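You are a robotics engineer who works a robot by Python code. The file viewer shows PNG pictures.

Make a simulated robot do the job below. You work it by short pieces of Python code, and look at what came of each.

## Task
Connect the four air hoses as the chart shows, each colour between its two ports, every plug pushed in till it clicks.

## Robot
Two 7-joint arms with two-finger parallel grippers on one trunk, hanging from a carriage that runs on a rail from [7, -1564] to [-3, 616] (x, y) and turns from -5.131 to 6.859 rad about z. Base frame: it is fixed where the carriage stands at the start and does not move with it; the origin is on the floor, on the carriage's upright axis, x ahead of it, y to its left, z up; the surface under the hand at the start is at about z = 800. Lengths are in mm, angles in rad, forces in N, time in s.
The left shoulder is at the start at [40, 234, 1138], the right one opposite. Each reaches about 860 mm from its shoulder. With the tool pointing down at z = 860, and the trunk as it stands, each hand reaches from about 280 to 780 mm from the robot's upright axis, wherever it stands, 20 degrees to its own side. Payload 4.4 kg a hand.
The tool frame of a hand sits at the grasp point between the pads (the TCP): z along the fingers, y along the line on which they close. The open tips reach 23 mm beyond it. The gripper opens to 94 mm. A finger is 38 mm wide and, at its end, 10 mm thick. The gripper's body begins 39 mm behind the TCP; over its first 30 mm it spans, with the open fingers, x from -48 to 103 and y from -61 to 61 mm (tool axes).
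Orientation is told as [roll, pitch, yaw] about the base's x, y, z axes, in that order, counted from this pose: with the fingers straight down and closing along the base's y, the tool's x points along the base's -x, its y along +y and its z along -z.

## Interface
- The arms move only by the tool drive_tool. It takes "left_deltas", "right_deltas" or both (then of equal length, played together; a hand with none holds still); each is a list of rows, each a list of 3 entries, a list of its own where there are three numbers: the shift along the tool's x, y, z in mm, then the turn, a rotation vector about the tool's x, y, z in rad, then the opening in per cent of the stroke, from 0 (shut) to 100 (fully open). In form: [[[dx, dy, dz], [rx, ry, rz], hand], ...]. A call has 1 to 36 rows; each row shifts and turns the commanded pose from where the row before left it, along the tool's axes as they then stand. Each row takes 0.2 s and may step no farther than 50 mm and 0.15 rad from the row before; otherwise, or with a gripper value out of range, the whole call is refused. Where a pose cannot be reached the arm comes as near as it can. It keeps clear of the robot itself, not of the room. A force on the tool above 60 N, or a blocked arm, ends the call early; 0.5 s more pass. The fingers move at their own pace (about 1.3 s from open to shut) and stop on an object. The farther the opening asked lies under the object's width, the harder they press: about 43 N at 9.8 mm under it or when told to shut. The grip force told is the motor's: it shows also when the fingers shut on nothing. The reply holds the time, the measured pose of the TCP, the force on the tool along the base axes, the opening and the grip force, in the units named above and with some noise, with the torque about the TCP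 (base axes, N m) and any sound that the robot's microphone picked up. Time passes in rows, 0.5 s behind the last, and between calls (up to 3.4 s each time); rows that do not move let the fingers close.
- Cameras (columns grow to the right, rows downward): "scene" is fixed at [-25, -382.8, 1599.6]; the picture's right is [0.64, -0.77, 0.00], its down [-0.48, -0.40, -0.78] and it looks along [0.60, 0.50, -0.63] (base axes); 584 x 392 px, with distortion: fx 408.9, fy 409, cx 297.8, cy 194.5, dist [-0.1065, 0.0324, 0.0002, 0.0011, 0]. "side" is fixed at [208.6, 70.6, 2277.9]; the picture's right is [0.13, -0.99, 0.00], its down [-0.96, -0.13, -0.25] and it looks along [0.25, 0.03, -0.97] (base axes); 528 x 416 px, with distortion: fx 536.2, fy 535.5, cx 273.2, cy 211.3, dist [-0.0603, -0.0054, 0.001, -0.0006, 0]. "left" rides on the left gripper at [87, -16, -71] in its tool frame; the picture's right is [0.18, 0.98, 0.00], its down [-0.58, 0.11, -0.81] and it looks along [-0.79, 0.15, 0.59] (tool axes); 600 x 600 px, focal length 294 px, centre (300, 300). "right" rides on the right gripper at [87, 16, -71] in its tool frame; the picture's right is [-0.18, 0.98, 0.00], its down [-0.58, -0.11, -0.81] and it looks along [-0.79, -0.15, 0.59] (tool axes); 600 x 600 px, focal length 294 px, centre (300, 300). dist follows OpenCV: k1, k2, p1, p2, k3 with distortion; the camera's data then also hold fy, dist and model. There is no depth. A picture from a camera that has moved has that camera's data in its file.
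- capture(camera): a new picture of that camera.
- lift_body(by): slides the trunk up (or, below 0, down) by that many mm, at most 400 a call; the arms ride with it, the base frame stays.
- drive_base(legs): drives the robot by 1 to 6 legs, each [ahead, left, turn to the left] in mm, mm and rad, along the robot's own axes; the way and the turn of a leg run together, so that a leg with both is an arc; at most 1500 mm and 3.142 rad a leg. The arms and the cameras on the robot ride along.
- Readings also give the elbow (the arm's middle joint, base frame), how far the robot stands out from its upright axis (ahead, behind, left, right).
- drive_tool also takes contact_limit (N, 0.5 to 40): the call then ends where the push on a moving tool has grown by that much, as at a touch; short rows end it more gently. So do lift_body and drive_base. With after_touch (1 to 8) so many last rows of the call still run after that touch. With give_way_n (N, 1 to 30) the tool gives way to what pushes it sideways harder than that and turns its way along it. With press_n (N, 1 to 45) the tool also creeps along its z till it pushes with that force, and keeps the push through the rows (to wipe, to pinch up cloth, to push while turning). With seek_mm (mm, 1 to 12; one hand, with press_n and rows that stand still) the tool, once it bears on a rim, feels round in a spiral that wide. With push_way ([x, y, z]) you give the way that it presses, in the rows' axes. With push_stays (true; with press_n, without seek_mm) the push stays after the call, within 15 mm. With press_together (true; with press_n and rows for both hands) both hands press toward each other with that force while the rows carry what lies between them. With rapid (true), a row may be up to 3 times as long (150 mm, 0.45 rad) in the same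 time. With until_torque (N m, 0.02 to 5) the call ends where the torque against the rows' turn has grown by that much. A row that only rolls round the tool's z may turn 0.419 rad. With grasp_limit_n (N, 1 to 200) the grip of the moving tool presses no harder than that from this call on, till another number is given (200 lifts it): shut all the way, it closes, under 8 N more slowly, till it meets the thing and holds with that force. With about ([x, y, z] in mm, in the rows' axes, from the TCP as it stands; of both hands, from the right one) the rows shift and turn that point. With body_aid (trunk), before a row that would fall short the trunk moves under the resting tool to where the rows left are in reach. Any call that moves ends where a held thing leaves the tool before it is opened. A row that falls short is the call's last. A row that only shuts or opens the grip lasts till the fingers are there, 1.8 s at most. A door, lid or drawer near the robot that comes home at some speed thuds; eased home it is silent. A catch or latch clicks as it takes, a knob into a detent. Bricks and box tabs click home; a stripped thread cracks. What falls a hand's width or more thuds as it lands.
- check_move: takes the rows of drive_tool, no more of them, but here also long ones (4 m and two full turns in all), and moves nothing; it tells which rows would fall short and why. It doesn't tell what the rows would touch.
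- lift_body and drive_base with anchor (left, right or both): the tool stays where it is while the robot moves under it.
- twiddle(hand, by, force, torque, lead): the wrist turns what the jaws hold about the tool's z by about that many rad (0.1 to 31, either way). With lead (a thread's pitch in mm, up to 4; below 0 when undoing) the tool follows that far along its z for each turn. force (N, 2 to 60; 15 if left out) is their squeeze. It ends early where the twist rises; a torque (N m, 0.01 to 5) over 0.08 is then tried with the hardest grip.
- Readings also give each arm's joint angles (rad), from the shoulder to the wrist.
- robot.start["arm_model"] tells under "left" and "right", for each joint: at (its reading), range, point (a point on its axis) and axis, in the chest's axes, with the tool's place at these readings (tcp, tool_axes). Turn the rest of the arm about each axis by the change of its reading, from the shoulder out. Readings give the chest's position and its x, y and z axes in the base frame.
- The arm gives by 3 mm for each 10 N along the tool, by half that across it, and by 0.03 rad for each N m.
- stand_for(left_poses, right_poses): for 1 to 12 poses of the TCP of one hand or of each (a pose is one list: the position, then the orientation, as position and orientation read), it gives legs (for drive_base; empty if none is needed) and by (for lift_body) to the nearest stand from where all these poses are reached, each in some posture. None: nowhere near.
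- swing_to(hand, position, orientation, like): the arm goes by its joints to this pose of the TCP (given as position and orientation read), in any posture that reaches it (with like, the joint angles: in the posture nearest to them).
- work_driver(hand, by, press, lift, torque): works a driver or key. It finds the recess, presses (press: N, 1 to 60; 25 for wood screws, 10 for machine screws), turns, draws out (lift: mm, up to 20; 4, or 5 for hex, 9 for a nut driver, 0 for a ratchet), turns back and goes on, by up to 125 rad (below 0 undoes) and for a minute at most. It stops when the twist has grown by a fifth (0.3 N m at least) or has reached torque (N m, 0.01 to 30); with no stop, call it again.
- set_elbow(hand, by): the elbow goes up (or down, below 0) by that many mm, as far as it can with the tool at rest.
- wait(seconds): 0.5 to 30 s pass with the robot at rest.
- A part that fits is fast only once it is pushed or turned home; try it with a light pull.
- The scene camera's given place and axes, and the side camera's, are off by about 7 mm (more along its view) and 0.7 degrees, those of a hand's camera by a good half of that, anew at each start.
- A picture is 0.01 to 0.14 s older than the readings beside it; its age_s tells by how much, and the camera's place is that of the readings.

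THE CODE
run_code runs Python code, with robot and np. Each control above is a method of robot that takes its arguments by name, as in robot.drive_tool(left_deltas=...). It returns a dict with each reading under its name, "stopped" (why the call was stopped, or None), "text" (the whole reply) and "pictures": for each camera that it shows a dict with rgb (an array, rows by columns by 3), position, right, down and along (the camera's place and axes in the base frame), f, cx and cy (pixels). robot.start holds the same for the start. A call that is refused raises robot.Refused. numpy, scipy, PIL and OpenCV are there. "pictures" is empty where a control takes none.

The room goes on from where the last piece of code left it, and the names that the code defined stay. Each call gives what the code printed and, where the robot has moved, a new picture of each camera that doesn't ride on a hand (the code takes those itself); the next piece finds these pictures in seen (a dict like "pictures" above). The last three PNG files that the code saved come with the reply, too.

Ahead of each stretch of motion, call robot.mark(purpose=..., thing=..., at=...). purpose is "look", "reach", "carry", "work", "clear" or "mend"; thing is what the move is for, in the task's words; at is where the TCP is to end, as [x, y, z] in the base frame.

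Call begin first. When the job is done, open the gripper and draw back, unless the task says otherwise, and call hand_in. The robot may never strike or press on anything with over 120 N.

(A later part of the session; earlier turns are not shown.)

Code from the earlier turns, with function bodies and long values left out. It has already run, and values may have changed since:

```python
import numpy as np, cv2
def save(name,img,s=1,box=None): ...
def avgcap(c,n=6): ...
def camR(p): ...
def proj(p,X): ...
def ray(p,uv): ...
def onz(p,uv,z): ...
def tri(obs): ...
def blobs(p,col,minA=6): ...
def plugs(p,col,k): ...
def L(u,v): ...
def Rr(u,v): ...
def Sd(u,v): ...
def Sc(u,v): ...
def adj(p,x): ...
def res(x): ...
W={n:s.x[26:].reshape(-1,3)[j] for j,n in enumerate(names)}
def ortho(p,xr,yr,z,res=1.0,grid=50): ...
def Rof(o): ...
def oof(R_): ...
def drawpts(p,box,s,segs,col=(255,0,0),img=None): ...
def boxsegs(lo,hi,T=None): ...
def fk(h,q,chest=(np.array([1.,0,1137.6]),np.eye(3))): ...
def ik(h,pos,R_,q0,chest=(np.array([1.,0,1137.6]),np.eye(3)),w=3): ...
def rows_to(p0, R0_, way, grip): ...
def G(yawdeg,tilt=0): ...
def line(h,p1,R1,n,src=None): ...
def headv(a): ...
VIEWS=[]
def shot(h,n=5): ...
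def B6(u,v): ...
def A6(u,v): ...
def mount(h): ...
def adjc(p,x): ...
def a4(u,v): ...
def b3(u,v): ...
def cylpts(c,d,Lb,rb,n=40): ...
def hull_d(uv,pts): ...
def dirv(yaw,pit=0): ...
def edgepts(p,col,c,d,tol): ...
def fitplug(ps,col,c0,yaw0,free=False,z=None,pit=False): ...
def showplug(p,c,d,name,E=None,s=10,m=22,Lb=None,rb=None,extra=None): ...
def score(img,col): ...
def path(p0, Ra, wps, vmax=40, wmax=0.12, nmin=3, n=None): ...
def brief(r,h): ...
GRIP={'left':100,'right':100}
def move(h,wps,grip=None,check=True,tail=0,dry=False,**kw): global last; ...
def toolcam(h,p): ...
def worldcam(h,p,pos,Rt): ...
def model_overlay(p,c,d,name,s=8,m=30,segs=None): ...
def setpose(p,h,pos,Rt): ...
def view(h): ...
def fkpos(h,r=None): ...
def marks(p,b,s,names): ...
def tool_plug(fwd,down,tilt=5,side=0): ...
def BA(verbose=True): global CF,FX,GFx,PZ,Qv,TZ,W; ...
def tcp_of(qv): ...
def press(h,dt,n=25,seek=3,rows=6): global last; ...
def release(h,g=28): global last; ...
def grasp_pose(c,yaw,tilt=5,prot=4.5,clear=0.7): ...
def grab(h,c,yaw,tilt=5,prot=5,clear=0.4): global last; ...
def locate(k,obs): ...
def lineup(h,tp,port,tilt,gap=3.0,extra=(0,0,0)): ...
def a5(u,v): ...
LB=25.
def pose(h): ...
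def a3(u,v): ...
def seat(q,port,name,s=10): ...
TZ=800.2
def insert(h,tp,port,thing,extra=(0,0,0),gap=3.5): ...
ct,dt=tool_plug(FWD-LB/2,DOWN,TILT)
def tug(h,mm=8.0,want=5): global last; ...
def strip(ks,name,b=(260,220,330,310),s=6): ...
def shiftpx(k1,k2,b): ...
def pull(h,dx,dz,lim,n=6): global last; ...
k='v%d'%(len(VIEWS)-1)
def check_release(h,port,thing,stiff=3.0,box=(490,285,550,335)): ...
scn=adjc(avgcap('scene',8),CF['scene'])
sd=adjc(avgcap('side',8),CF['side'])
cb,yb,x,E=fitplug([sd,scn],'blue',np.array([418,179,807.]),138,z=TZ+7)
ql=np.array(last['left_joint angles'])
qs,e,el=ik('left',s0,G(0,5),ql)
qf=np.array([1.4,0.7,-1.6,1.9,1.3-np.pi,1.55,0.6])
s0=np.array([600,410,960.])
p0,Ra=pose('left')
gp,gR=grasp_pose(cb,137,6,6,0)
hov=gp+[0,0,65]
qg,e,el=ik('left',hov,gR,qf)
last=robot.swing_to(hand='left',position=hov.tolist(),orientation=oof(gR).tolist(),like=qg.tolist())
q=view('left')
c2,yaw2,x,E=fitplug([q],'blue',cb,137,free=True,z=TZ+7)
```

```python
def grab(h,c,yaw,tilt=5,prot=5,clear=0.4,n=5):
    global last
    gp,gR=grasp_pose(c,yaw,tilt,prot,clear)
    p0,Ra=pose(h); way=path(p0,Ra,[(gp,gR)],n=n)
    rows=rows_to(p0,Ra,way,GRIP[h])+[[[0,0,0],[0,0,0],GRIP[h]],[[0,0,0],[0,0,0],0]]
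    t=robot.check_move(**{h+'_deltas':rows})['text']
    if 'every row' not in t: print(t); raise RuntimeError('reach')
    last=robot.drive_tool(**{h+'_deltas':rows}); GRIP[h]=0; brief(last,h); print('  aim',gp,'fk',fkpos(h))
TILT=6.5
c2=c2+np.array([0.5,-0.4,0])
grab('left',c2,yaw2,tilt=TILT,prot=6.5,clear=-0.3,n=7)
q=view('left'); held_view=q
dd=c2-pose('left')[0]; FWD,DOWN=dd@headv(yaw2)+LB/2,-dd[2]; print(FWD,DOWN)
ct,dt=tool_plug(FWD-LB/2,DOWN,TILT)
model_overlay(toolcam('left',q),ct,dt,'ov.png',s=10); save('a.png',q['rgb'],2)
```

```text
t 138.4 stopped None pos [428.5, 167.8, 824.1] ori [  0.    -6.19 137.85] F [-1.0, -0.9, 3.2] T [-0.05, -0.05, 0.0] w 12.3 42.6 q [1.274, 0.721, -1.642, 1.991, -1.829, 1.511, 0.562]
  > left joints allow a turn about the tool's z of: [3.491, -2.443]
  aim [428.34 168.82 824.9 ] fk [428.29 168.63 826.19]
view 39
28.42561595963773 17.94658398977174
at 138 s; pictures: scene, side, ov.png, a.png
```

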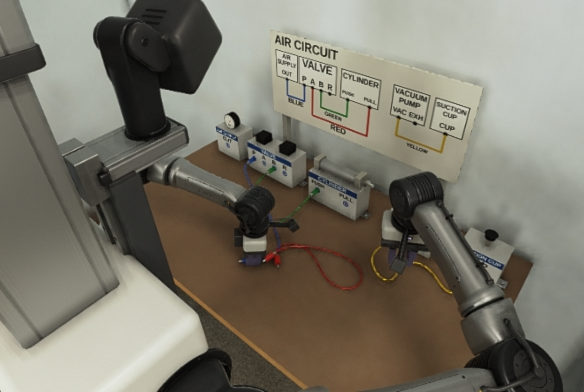

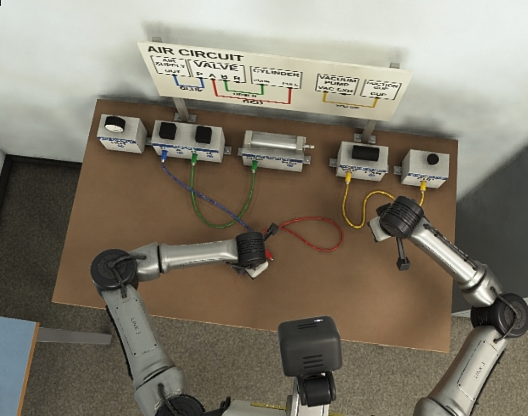

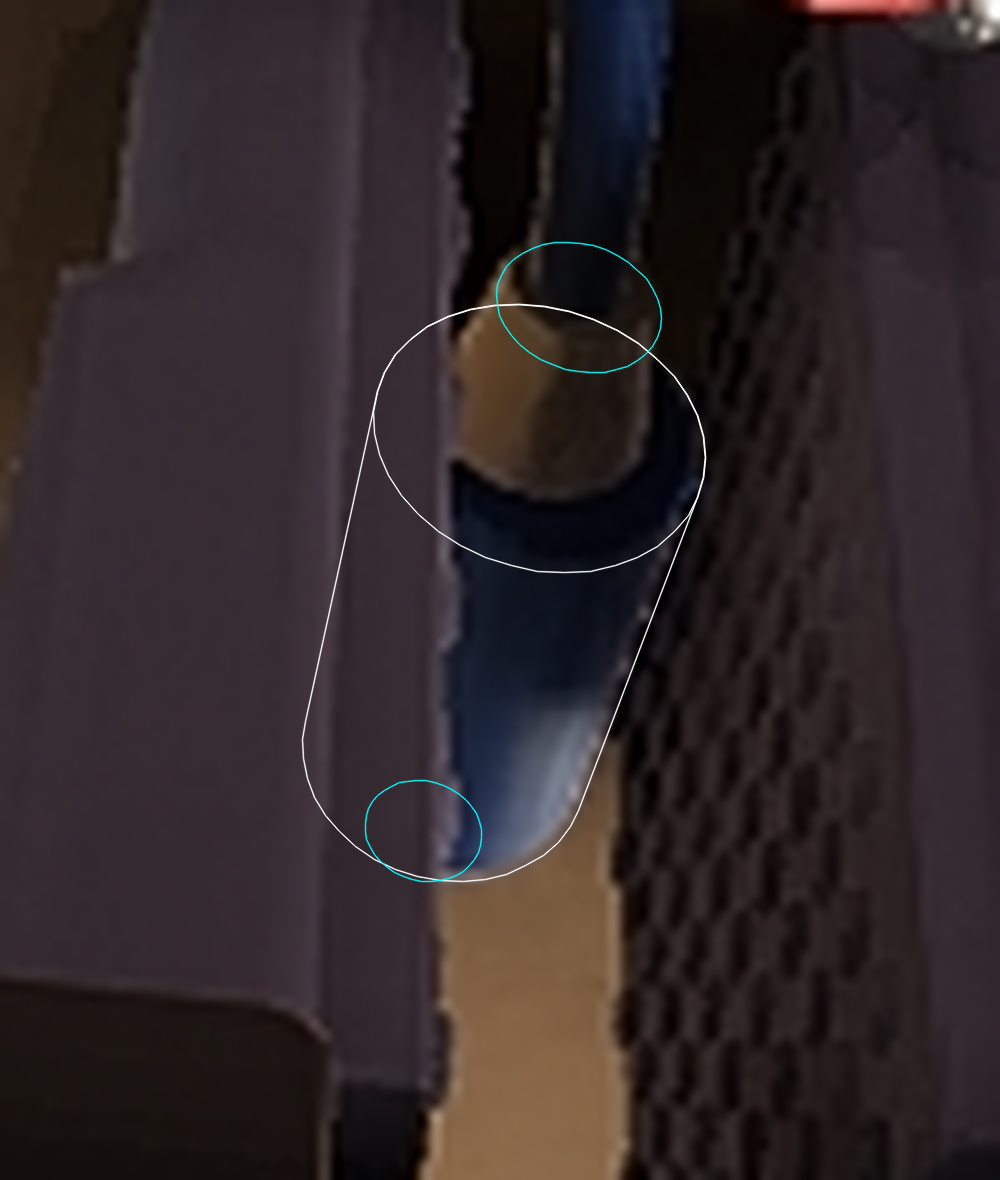

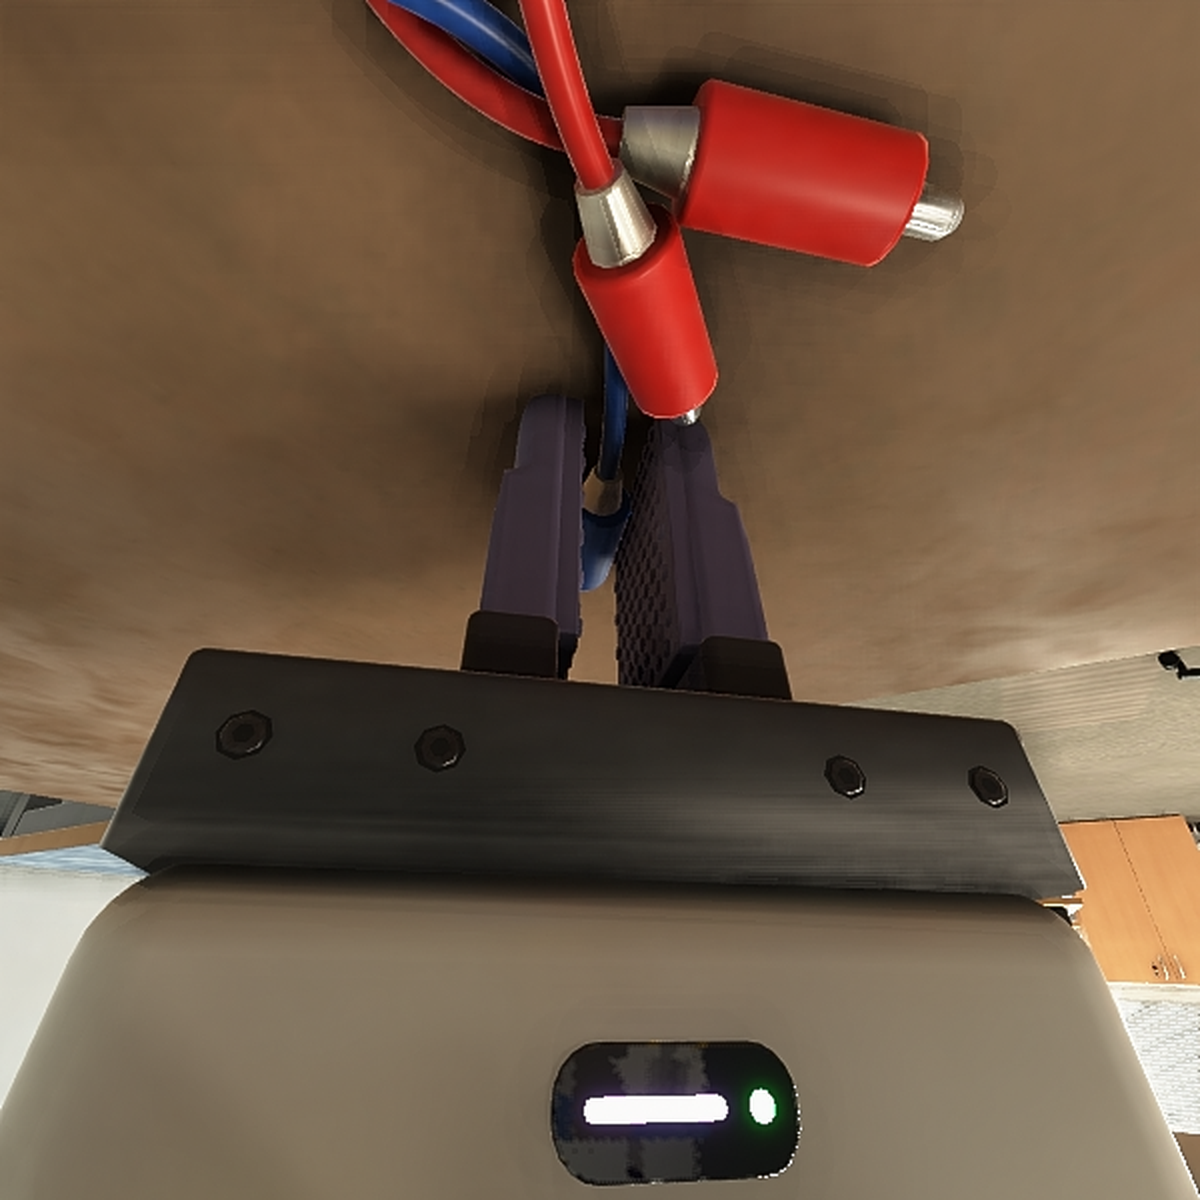

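```python
FWD,DOWN=27.6,17.9; TILT=6.2
ct,dt=tool_plug(FWD-LB/2,DOWN,TILT)
robot.mark(purpose='carry',thing='blue hose plug to the air supply port OUT',at=[FX-FWD,float(W['OUT'][1]),PZ+DOWN])
p0,Ra=pose('left')
move('left',[(p0+[-2,10,40],G(133,TILT)),(np.array([440,275,895.]),G(95,TILT))],vmax=24,wmax=0.11)
q=view('left'); save('a.png',q['rgb'],2)
scn=adjc(avgcap('scene',6),CF['scene']); sd=adjc(avgcap('side',6),CF['side'])
save('b.png',scn['rgb'],8,(190,170,370,300))
```

```text
t 141.1 stopped None pos [439.8, 275.1, 893.4] ori [ 0.34 -6.13 95.05] F [-0.5, -1.1, -0.3] T [-0.03, 0.01, 0.04] w 12.3 43.1 q [1.408, 0.995, -1.611, 2.077, -1.77, 1.56, -0.386]
  > left joints allow a turn about the tool's z of: [2.618, -3.316]
  aim [440. 275. 895.] [ 0.  -6.2 95. ]
view 40
at 141 s; pictures: scene, side, a.png, b.png
```

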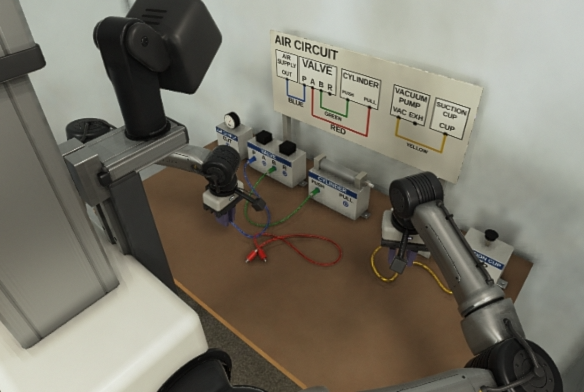

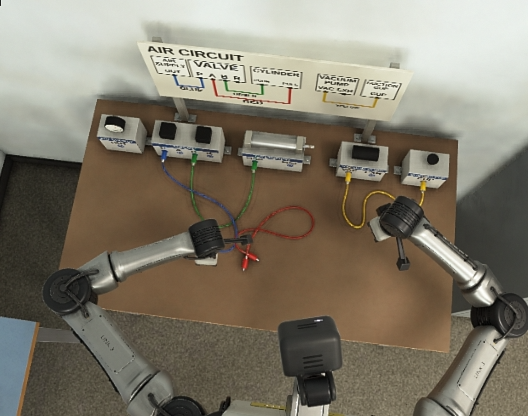

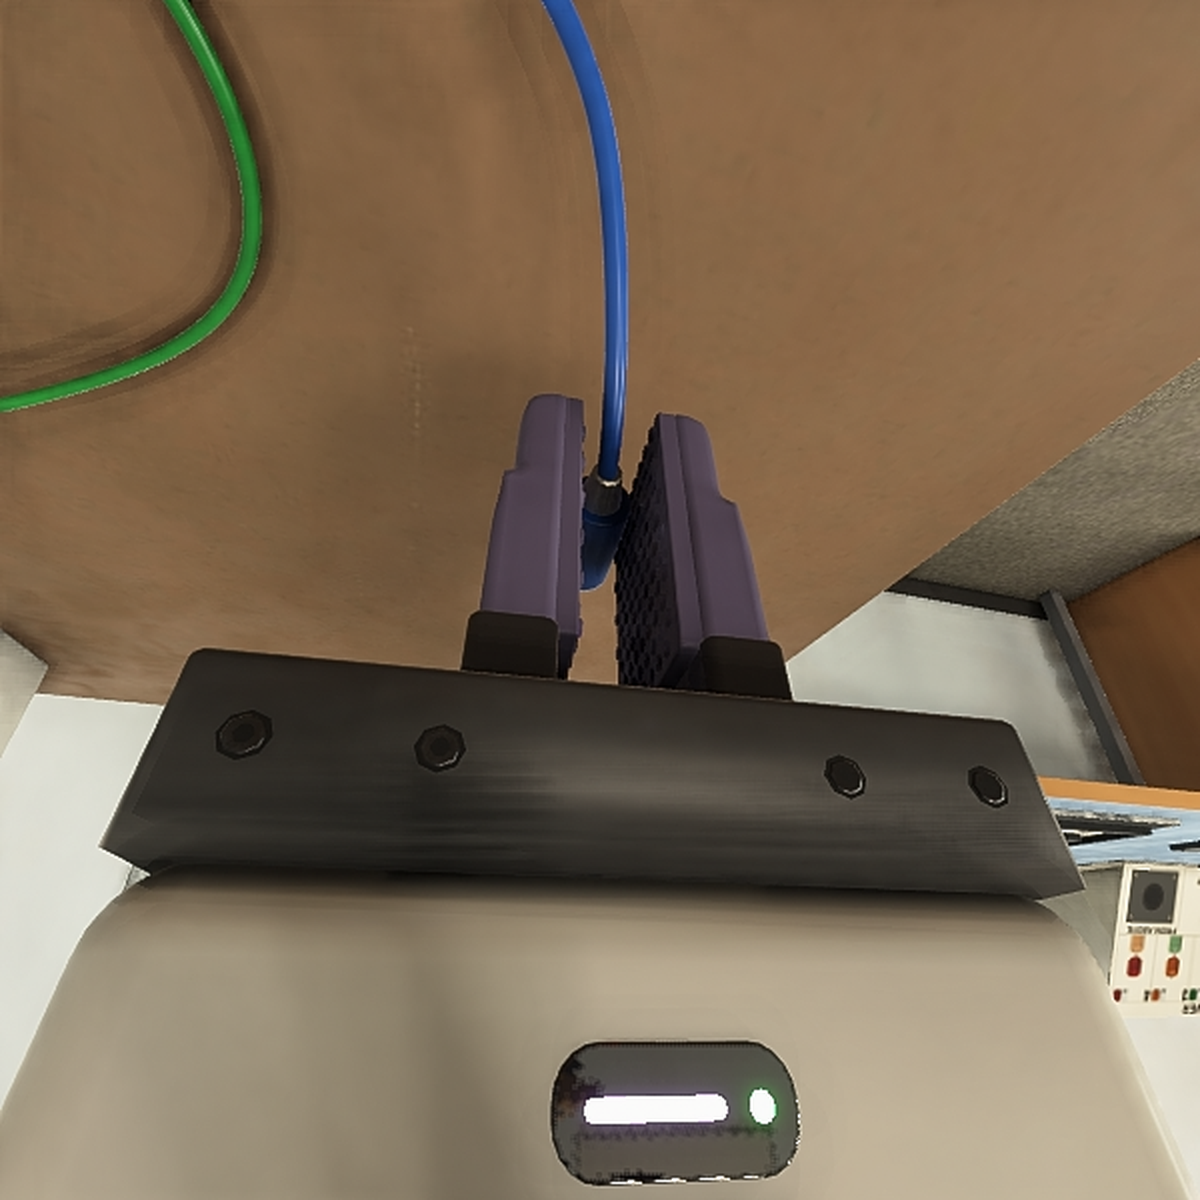

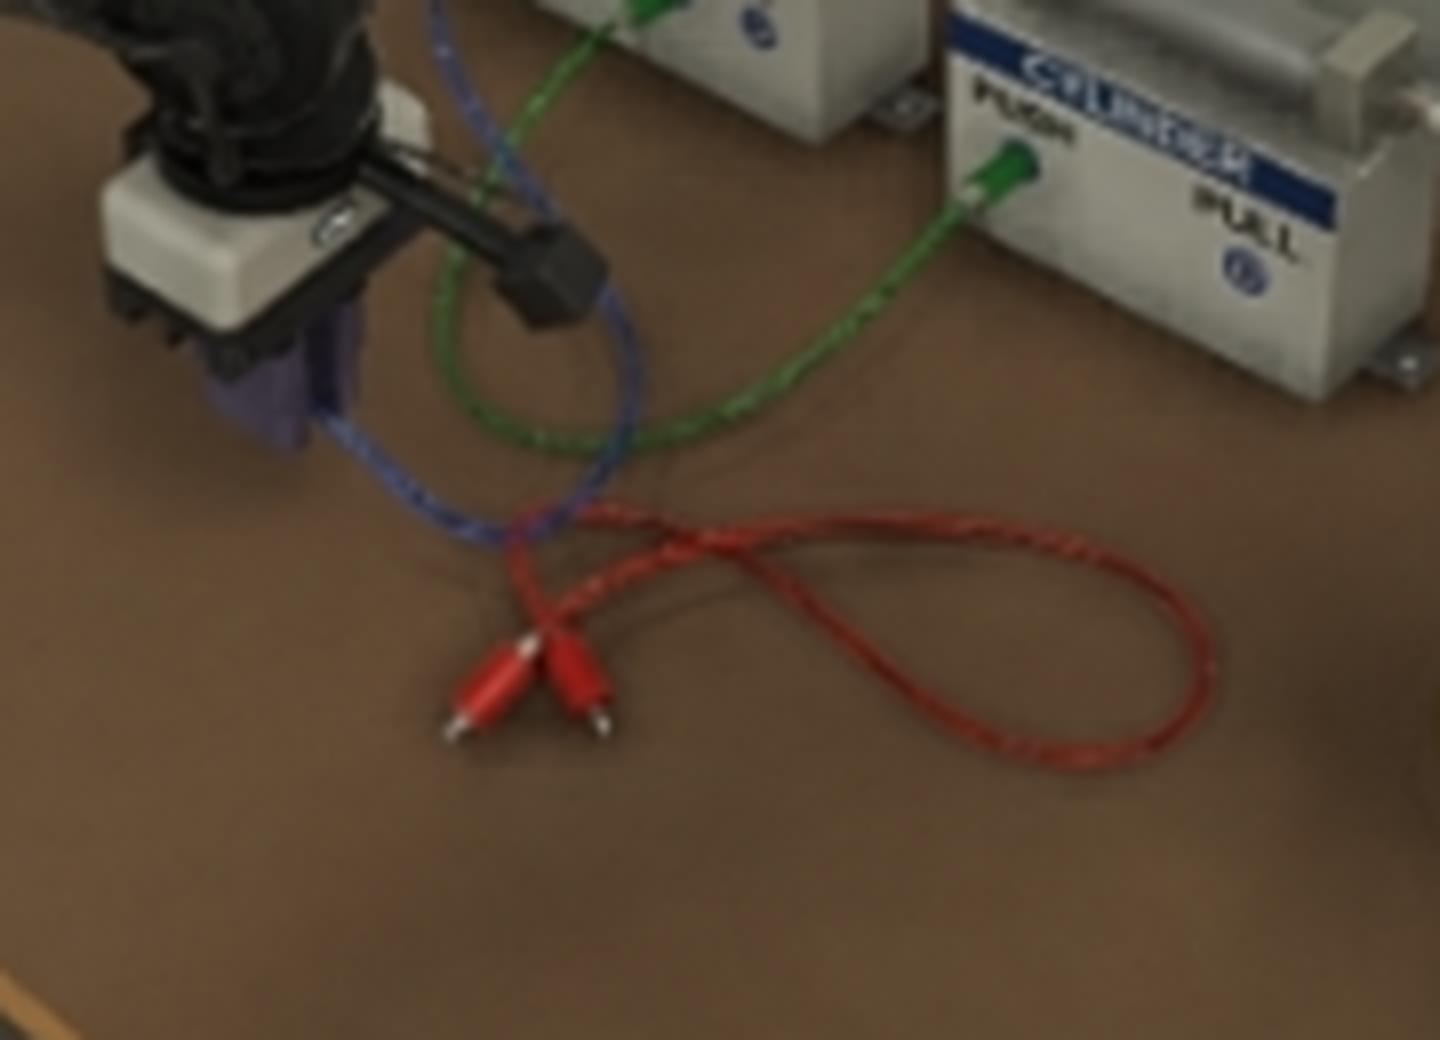

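```python
last=robot.drive_base(legs=[[0,290,0]]); print(last['text'])
scn=adjc(avgcap('scene',6),CF['scene']); sd=adjc(avgcap('side',6),CF['side'])
save('a.png',ortho(sd,(300,740),(0,680),806,0.4))
save('b.png',scn['rgb'],8,(160,150,350,290))
```

```text
time: 143.4
left_position: [437.0, 564.3, 894.4]
left_orientation: [0.003, -0.108, 1.663]
left_wrist_force: [-0.1, -0.2, -0.1]
left_torque: [0.01, -0.01, 0.01]
left_width: 12.3
left_gripper_force: 42.9
left_joint angles: [1.408, 0.995, -1.611, 2.079, -1.77, 1.56, -0.384]
left_elbow: [265.1, 818.1, 1097.3]
right_position: [538.6, 120.9, 977.5]
right_orientation: [0.005, -0.084, 0.528]
right_wrist_force: [0.0, 0.8, 0.2]
right_torque: [-0.03, -0.03, 0.0]
right_width: 26.2
right_gripper_force: 0.0
right_joint angles: [1.271, 0.635, -1.143, 1.775, 1.337, -1.78, 0.524]
right_elbow: [347.5, -142.8, 1054.0]
trunk travel left (down, up): [-272.0, 498.0]
robot x, y, heading: [-0.7, 286.4, 0.004]
stands out: [586.0, 94.0, 601.0, 512.0]
chest position: [-0.0, 288.1, 1134.4]
chest axes: [[1.0, 0.0029, -0.0001], [-0.0029, 1.0, 0.0006], [0.0001, -0.0006, 1.0]]
at 143 s; pictures: scene, side, a.png, b.png
```

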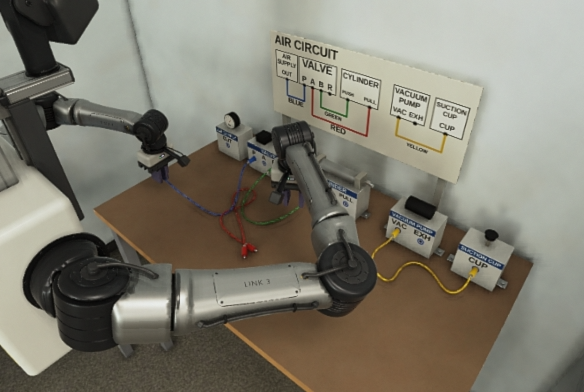

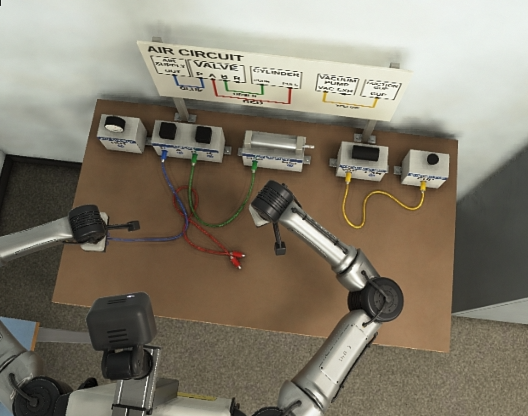

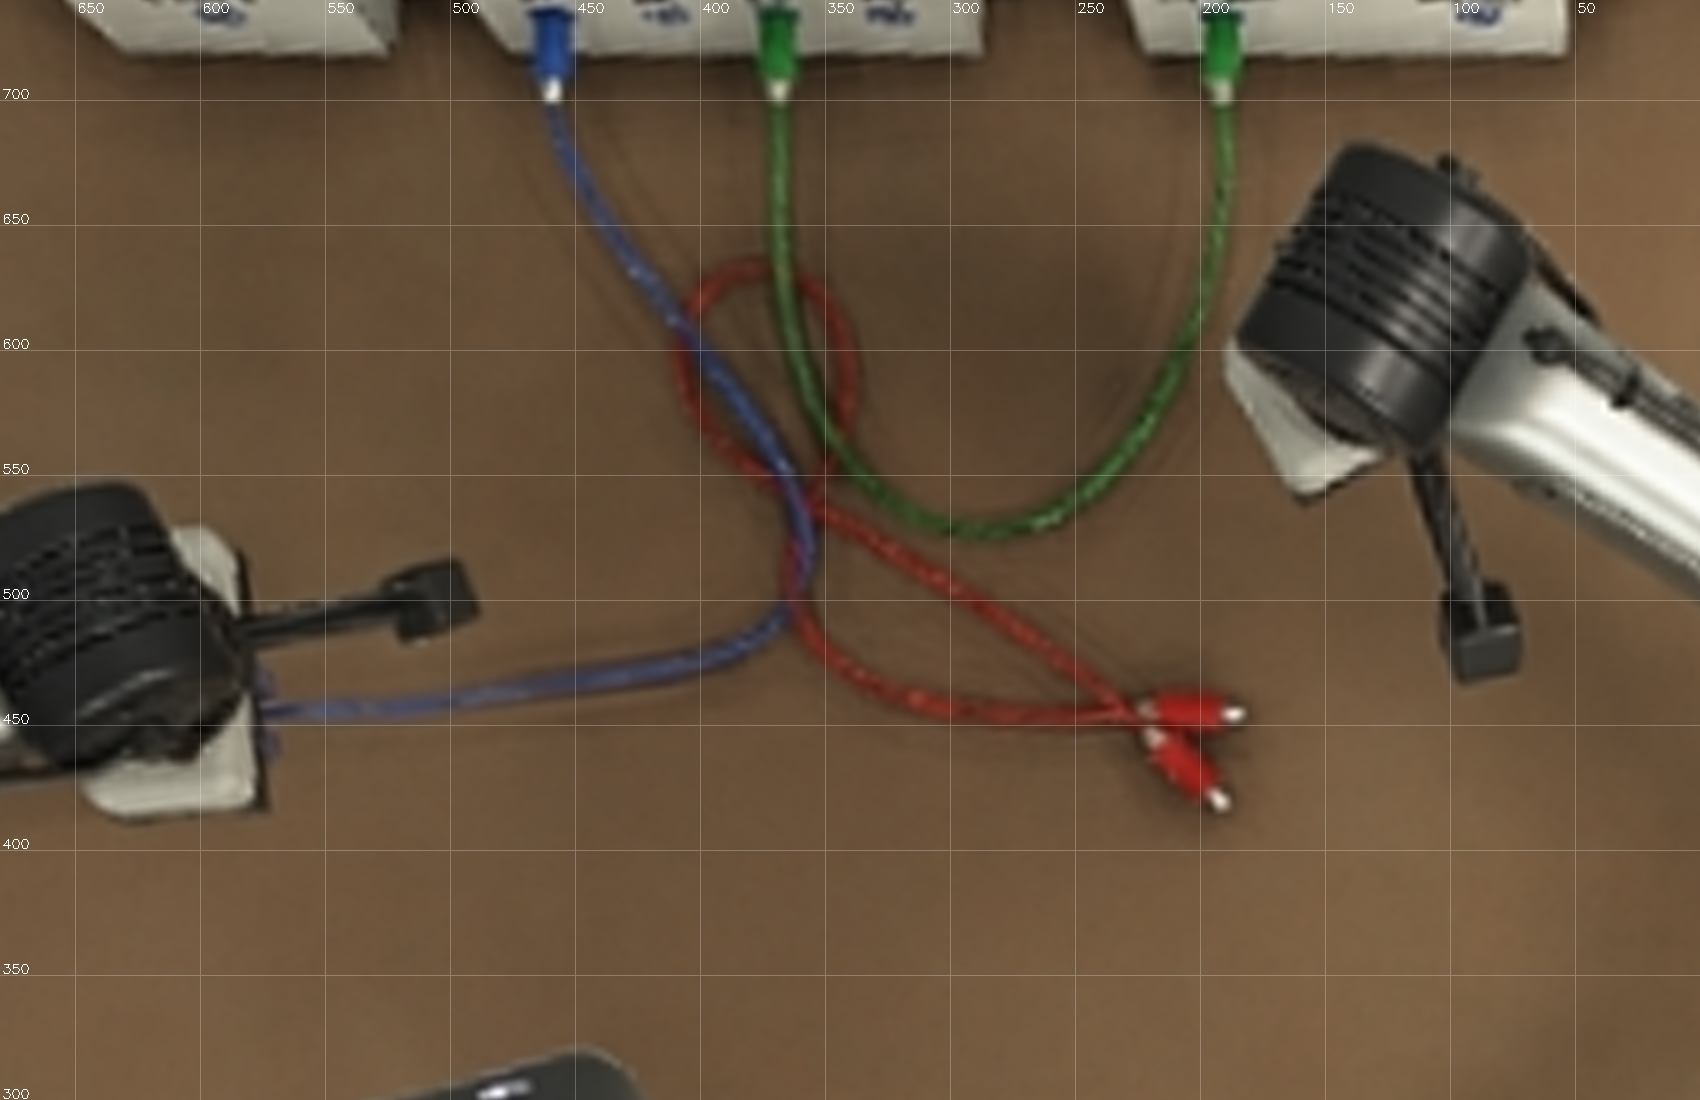

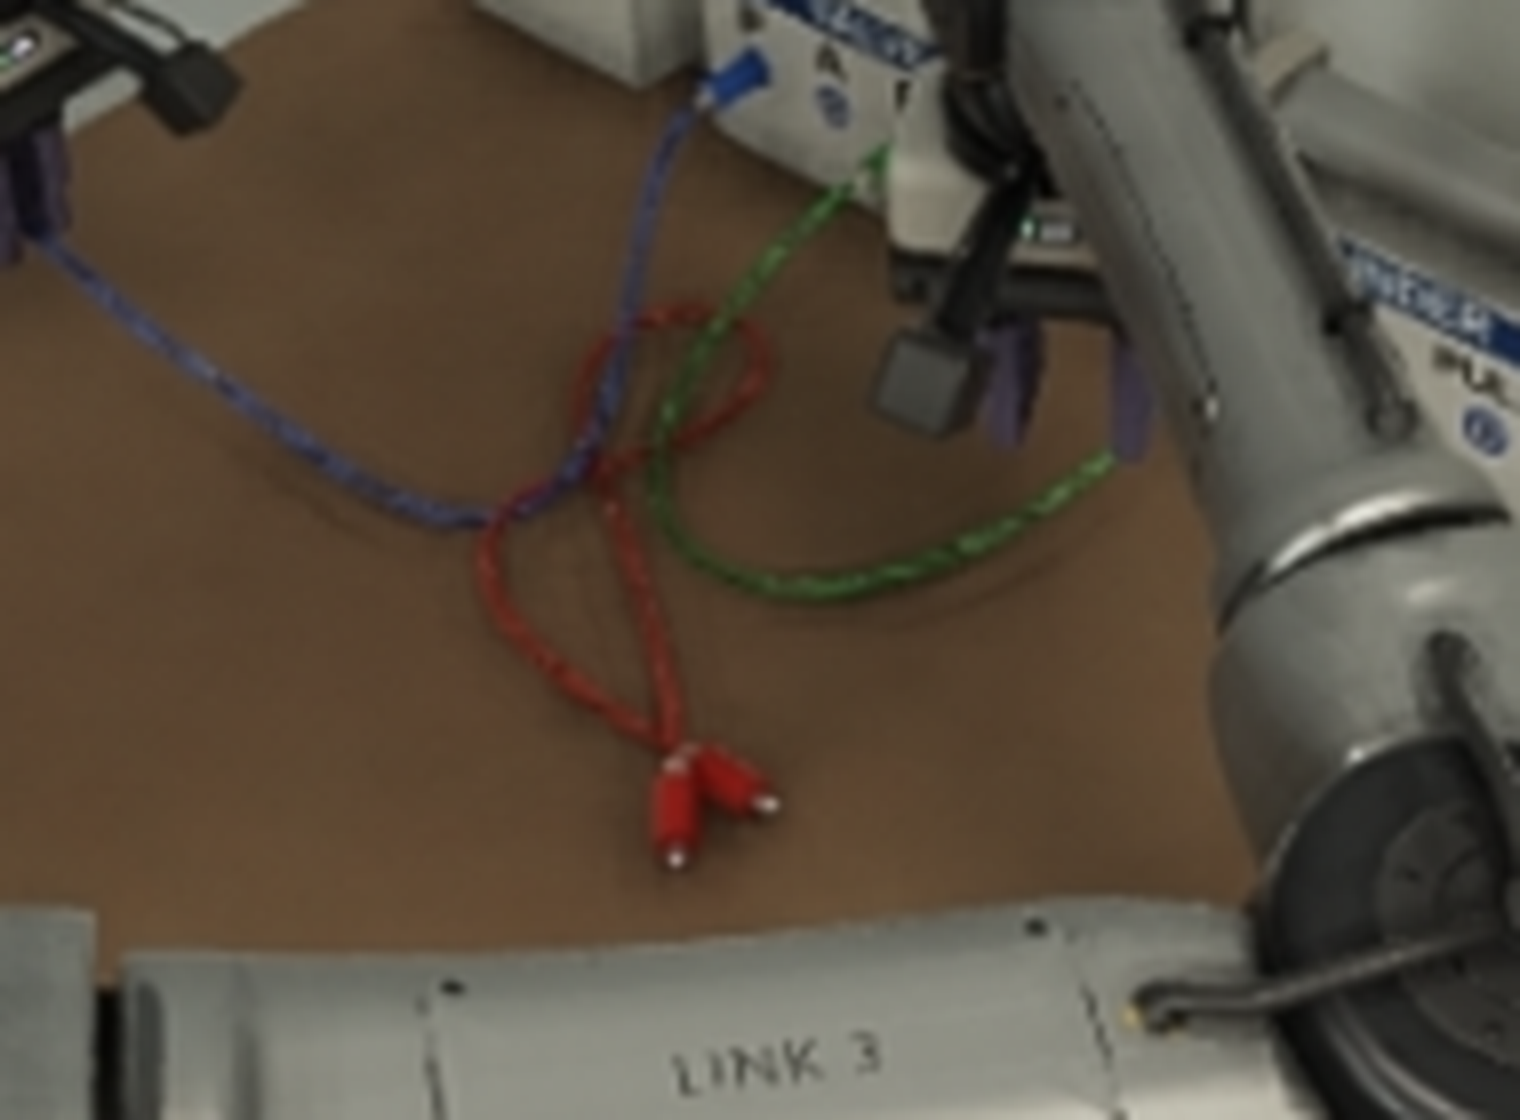

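```python
def fkpos(h,r=None):
    r=r or last
    return fk(h,r[h+'_joint angles'],(np.array(r['chest position']),np.array(r['chest axes']).T))[0]
print(fkpos('left'),last['left_position'],fkpos('right'),last['right_position'])
p0,Ra=pose('left')
pre=np.array([FX-FWD-10-26,W['OUT'][1]-3,PZ+DOWN+0.5])
wps=[(np.array([520,578,888.]),G(50,TILT)),(np.array([605,577,874.]),G(8,TILT)),(pre,G(0,TILT))]
move('left',wps+[(pre+[45,4,0],G(0,TILT))],dry=True)
move('left',wps,vmax=28,wmax=0.12)
q=view('left'); print(pose('left')[0]); save('a.png',q['rgb'],2)
save('b.png',marks(q,(0,190,600,370),3,list(W)))
model_overlay(toolcam('left',q),ct,dt,'ov.png',s=8);
```

```text
[439.19 564.96 893.87] [437.0, 564.3, 894.4] [540.1  122.77 976.69] [538.6, 120.9, 977.5]
20 every row is in reach
t 147.7 stopped None pos [657.0, 573.0, 863.1] ori [-0.11 -5.96  0.29] F [0.2, 0.6, 0.3] T [0.02, 0.02, 0.0] w 12.3 43.3 q [1.408, 0.635, -1.614, 1.196, -1.698, 1.304, -2.559]
  > left joints allow a turn about the tool's z of: [0.349, -5.585]
  aim [656.86 574.6  862.57] [-0.  -6.2  0. ]
view 41
[656.67 573.27 862.4 ]
at 148 s; pictures: scene, side, a.png, b.png, ov.png
```

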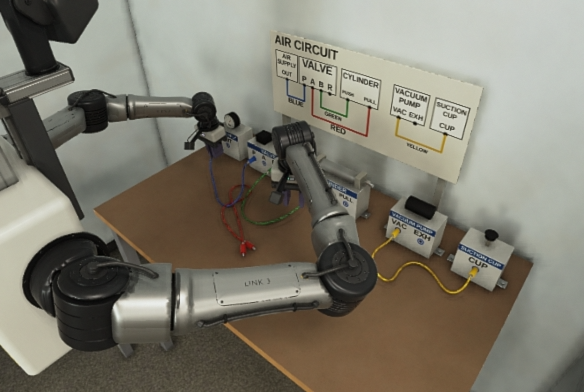

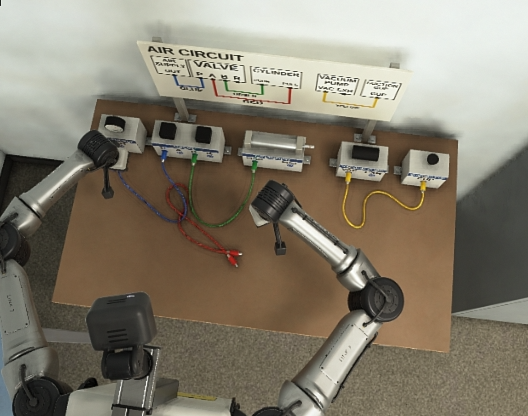

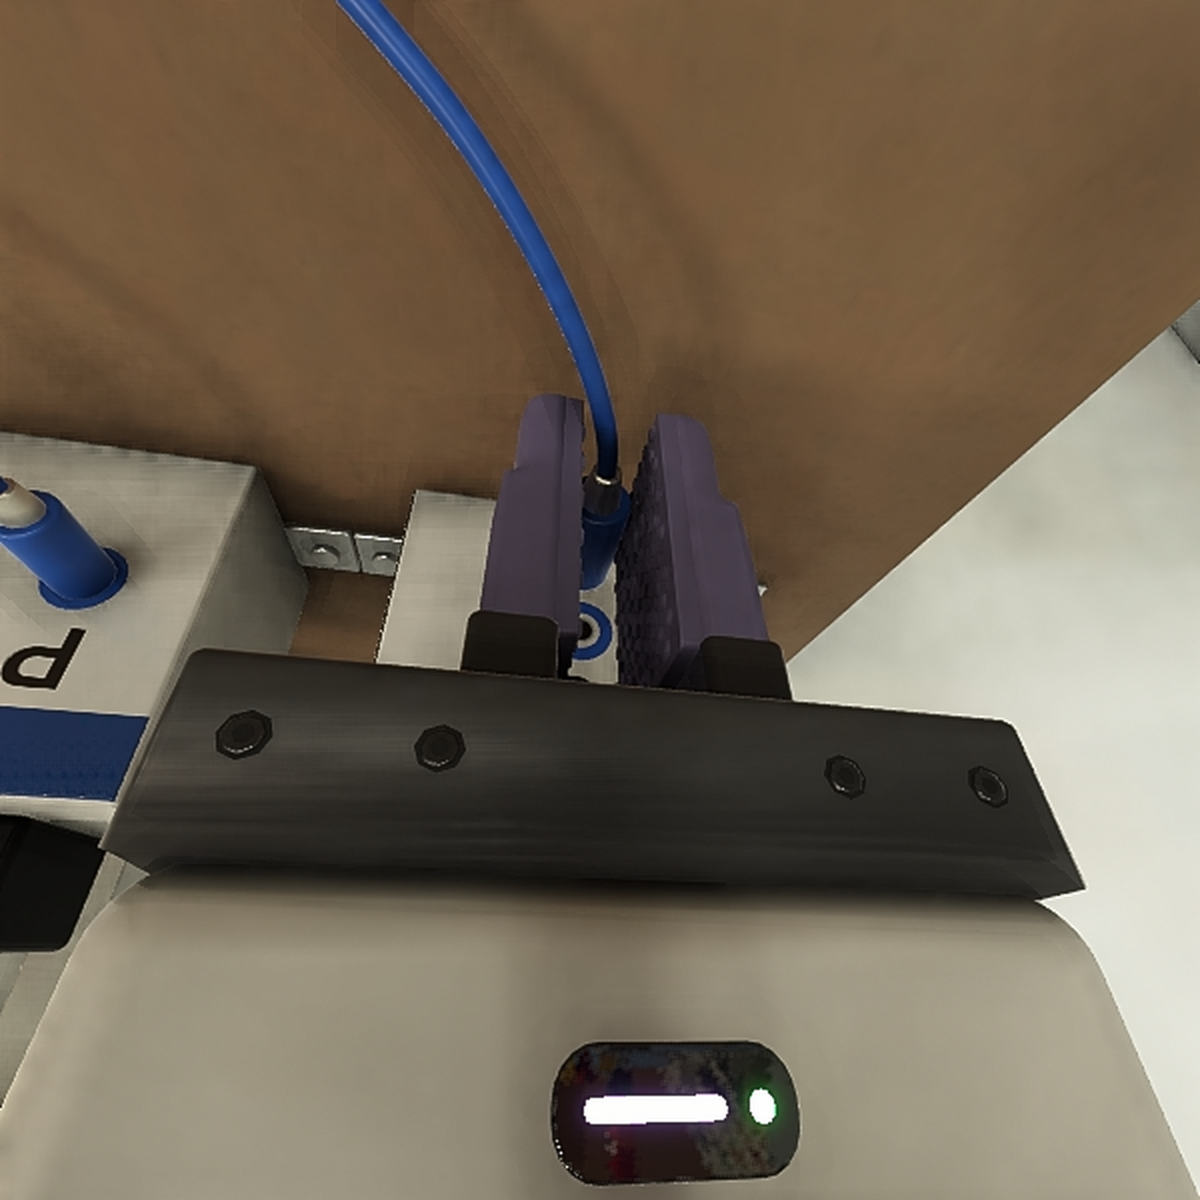

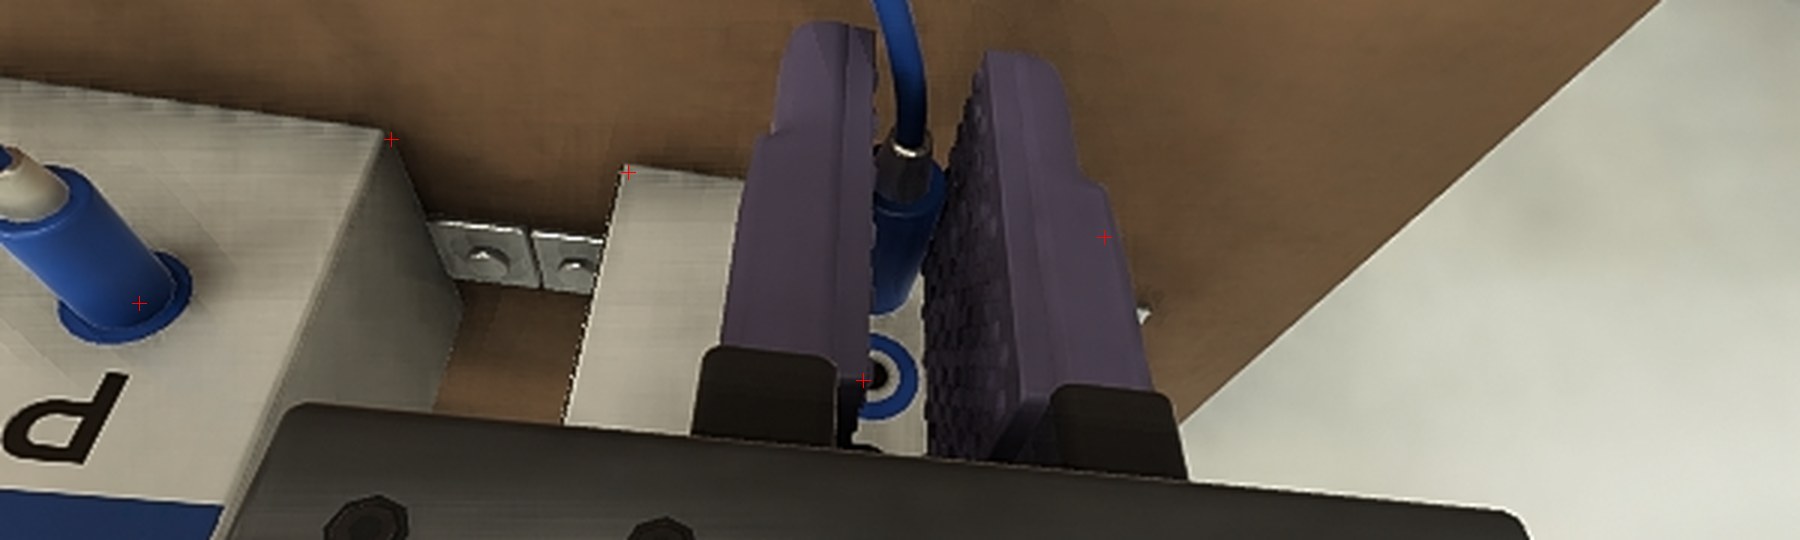

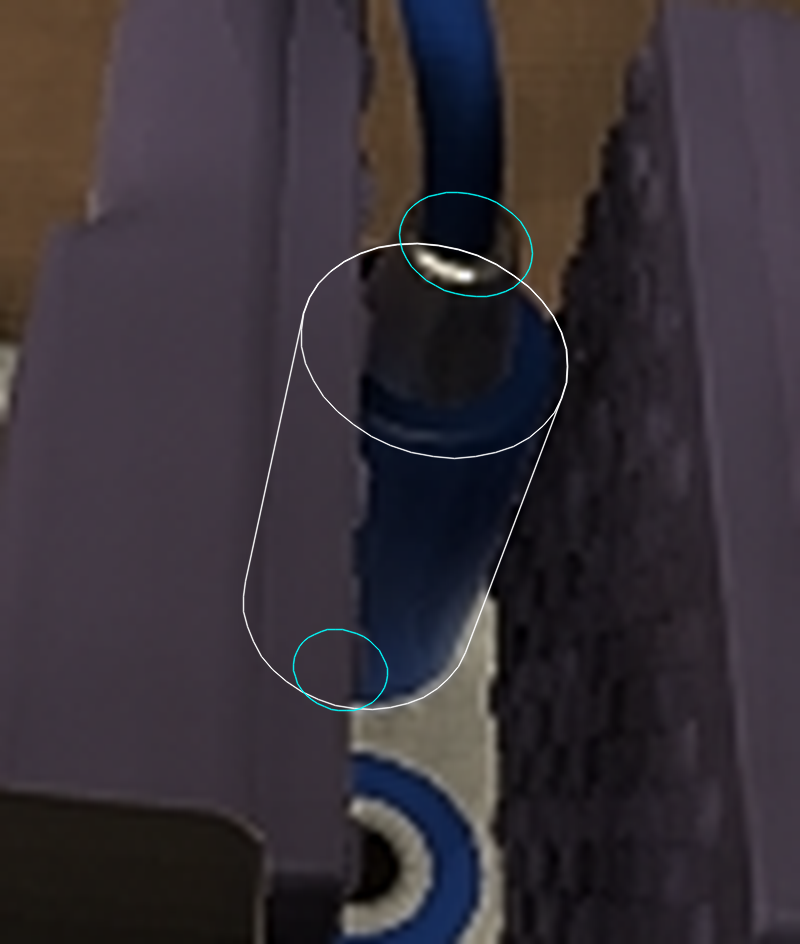

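```python
tp=locate('v41',dict(OUT=a3(872,375),valveBL=a3(381,128),supBR=a3(623,164),P=a3(126,294)))
BA()
tp,tR=tcp_of(Qv['v41']); print(tp,np.degrees(oof(tR)),W['OUT']-tp)
```

```text
res px [-3.04 -0.21  0.64  0.34  0.56 -0.22 -0.27  0.17] tcp by picture [659.74 573.73 862.03] [-0.13 -6.08  0.37] vs reading [ 3.07  0.46 -0.37]
cost 61.92659975548056 table,plugr,portz,facex [800.26   6.93 844.07 719.69]
[[-0.83  1.67  3.2   1.41  4.43 -0.34]
 [ 1.1  -0.28 -1.89  6.33  6.95  6.55]]
['left', 'right', 'v0', 'v4', 'v11', 'v12', 'v18', 'v24', 'v29', 'v41']
[[ 0.09 -0.38 -0.07  0.06  0.67  1.94]
 [ 0.07  0.34 -1.24 -0.81  1.66  0.56]
 [-0.4   0.16 -0.12  0.31 -0.67  1.15]
 [ 0.54 -1.91 -0.79  1.8   1.05  0.71]
 [ 0.04  0.12 -1.27 -0.27 -0.34  0.  ]
 [-0.82 -0.51 -0.41  0.48 -1.32  0.18]
 [-0.19 -0.51  0.24  0.72 -1.05  0.54]
 [-0.51  0.36  0.42 -0.65  0.79  0.75]
 [-0.59  0.1   1.23  0.66 -6.89  0.05]
 [ 0.14  0.81  1.86 -0.52  0.77 -1.09]]
OUT [719.61 579.54 843.91] {'left': [0.9, 0.4]}
P [719.55 449.97 844.02] {}
A [719.54 405.58 843.99] {}
B [719.47 361.51 844.09] {'right': [0.7, 0.1]}
R [719.25 317.46 844.13] {}
PUSH [719.78 189.13 844.11] {}
PULL [719.65  88.09 844.02] {}
VAC [719.8  -78.26 844.12] {}
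EXH [ 719.65 -144.13  844.12] {}
CUP [ 719.71 -290.77  844.13] {}
valveBL [719.32 477.83 800.42] {'scene': [0.3, 0.6]}
g1 [506.23 524.51 807.26] {'side': [-0.7, 0.0]}
[658.64 573.86 862.2 ] [-0.14 -5.99  0.36] [ 60.97   5.68 -18.29]
at 148 s; pictures: none, as the robot has not moved
```

```python
q=insert('left',tp,'OUT','blue plug')
```

```text
shift [19.95  5.68 -0.39]
t 149.0 stopped None pos [676.5, 580.2, 862.3] ori [ 0.17 -6.42 -0.23] F [0.8, -1.1, -0.4] T [0.04, 0.04, 0.03] w 12.3 43.1 q [1.408, 0.586, -1.607, 1.08, -1.688, 1.299, -2.635]
  > left joints allow a turn about the tool's z of: [0.349, -5.585]
  aim [676.62 578.94 862.01] [ 0.  -6.2  0. ]
  target [678.59 579.54 861.81] fk [676.2  578.16 861.74]
err [-0.28  0.24  0.01]
t 153.7 stopped stopped in row 6 (left hand): it sank and bears again, or is held from two sides; the commanded pose is now the measured one pos [690.3, 579.7, 866.0] ori [-0.11 -3.27 -0.06] F [-10.4, 1.3, 1.3] T [0.0, 0.09, 0.05] w 12.3 43.2 q [1.414, 0.513, -1.595, 0.92, -1.641, 1.351, -2.73]
  > left joints allow a turn about the tool's z of: [0.175, -5.76]
  > the left tool went since the first touch: [7.7, 0.1, 1.7]
  > heard: snap
  > stopped in row 6 (left hand): it sank and bears again, or is held from two sides; the commanded pose is now the measured one
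view 42
[690.01 579.4  865.2 ]
at 154 s; pictures: scene, side, c.png
```

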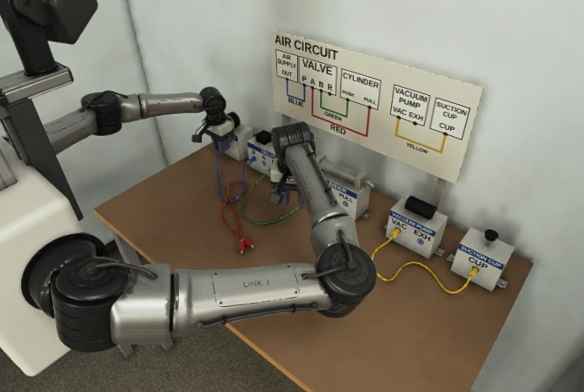

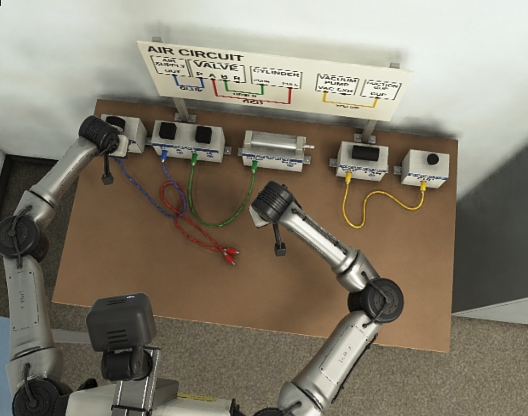

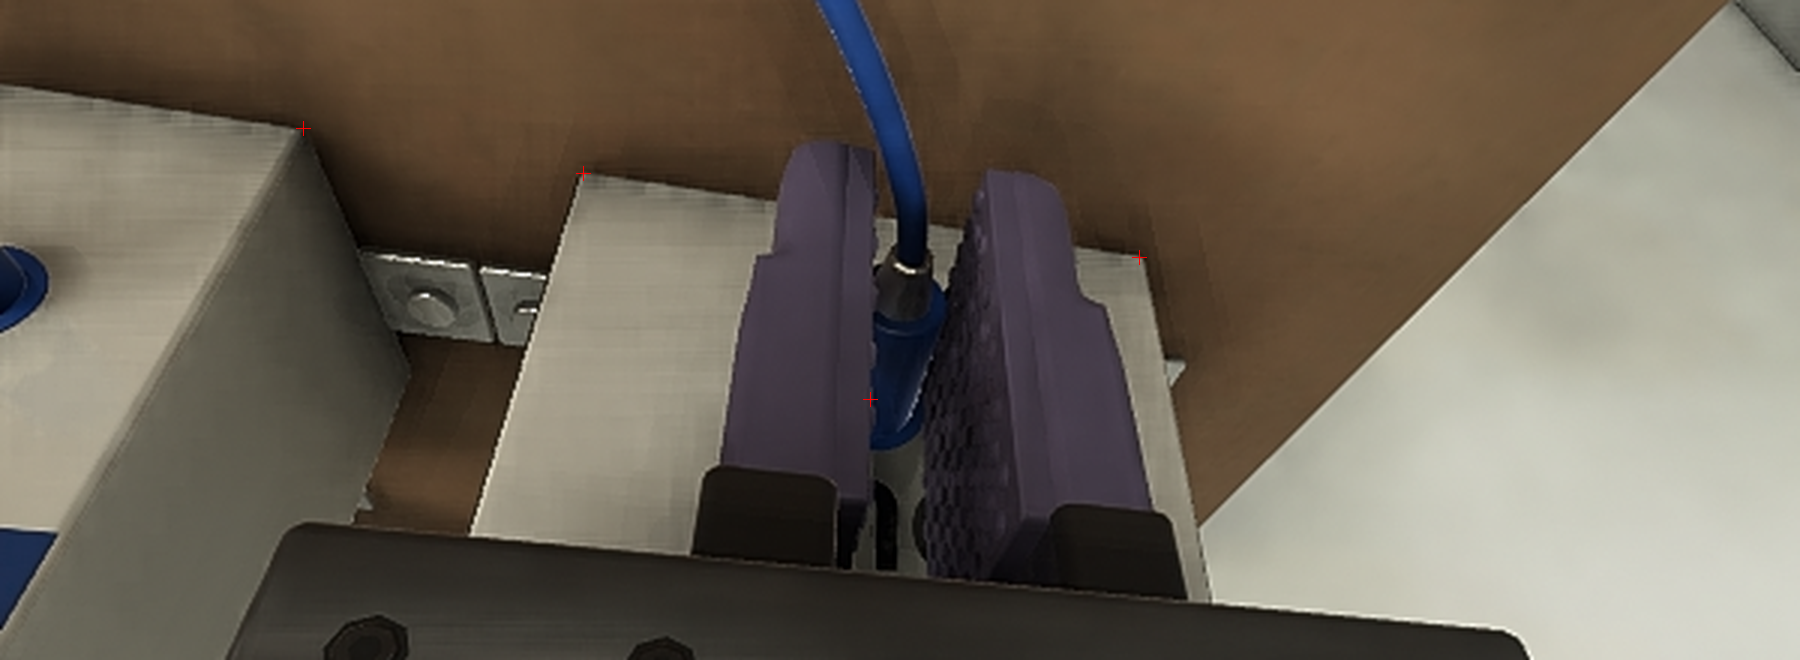

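```python
print(check_release('left','OUT','blue plug',stiff=2.4,box=(85,180,205,280)))
scn=adjc(avgcap('scene',8),CF['scene']); sd=adjc(avgcap('side',8),CF['side'])
save('a.png',ortho(sd,(380,740),(140,620),806,0.3))
save('b.png',scn['rgb'],12,(195,160,315,270))
```

```text
t 154.9 stopped None pos [690.1, 579.7, 865.8] ori [-0.17 -3.67 -0.17] F [2.3, 1.5, -2.9] T [0.02, 0.07, 0.04] w 12.3 42.7 q [1.41, 0.524, -1.597, 0.944, -1.648, 1.346, -2.716]
  > left joints allow a turn about the tool's z of: [0.175, -5.76]
view 43
picture shift [ 0.11 -0.49]
t 156.2 stopped None pos [690.2, 579.6, 865.8] ori [-0.17 -3.78 -0.23] F [-0.3, -0.5, -0.5] T [-0.02, 0.0, 0.01] w 26.6 0.0 q [1.41, 0.524, -1.597, 0.942, -1.648, 1.344, -2.717]
  > left joints allow a turn about the tool's z of: [0.175, -5.76]
view 44
True
at 156 s; pictures: scene, side, ov.png, a.png, b.png
```

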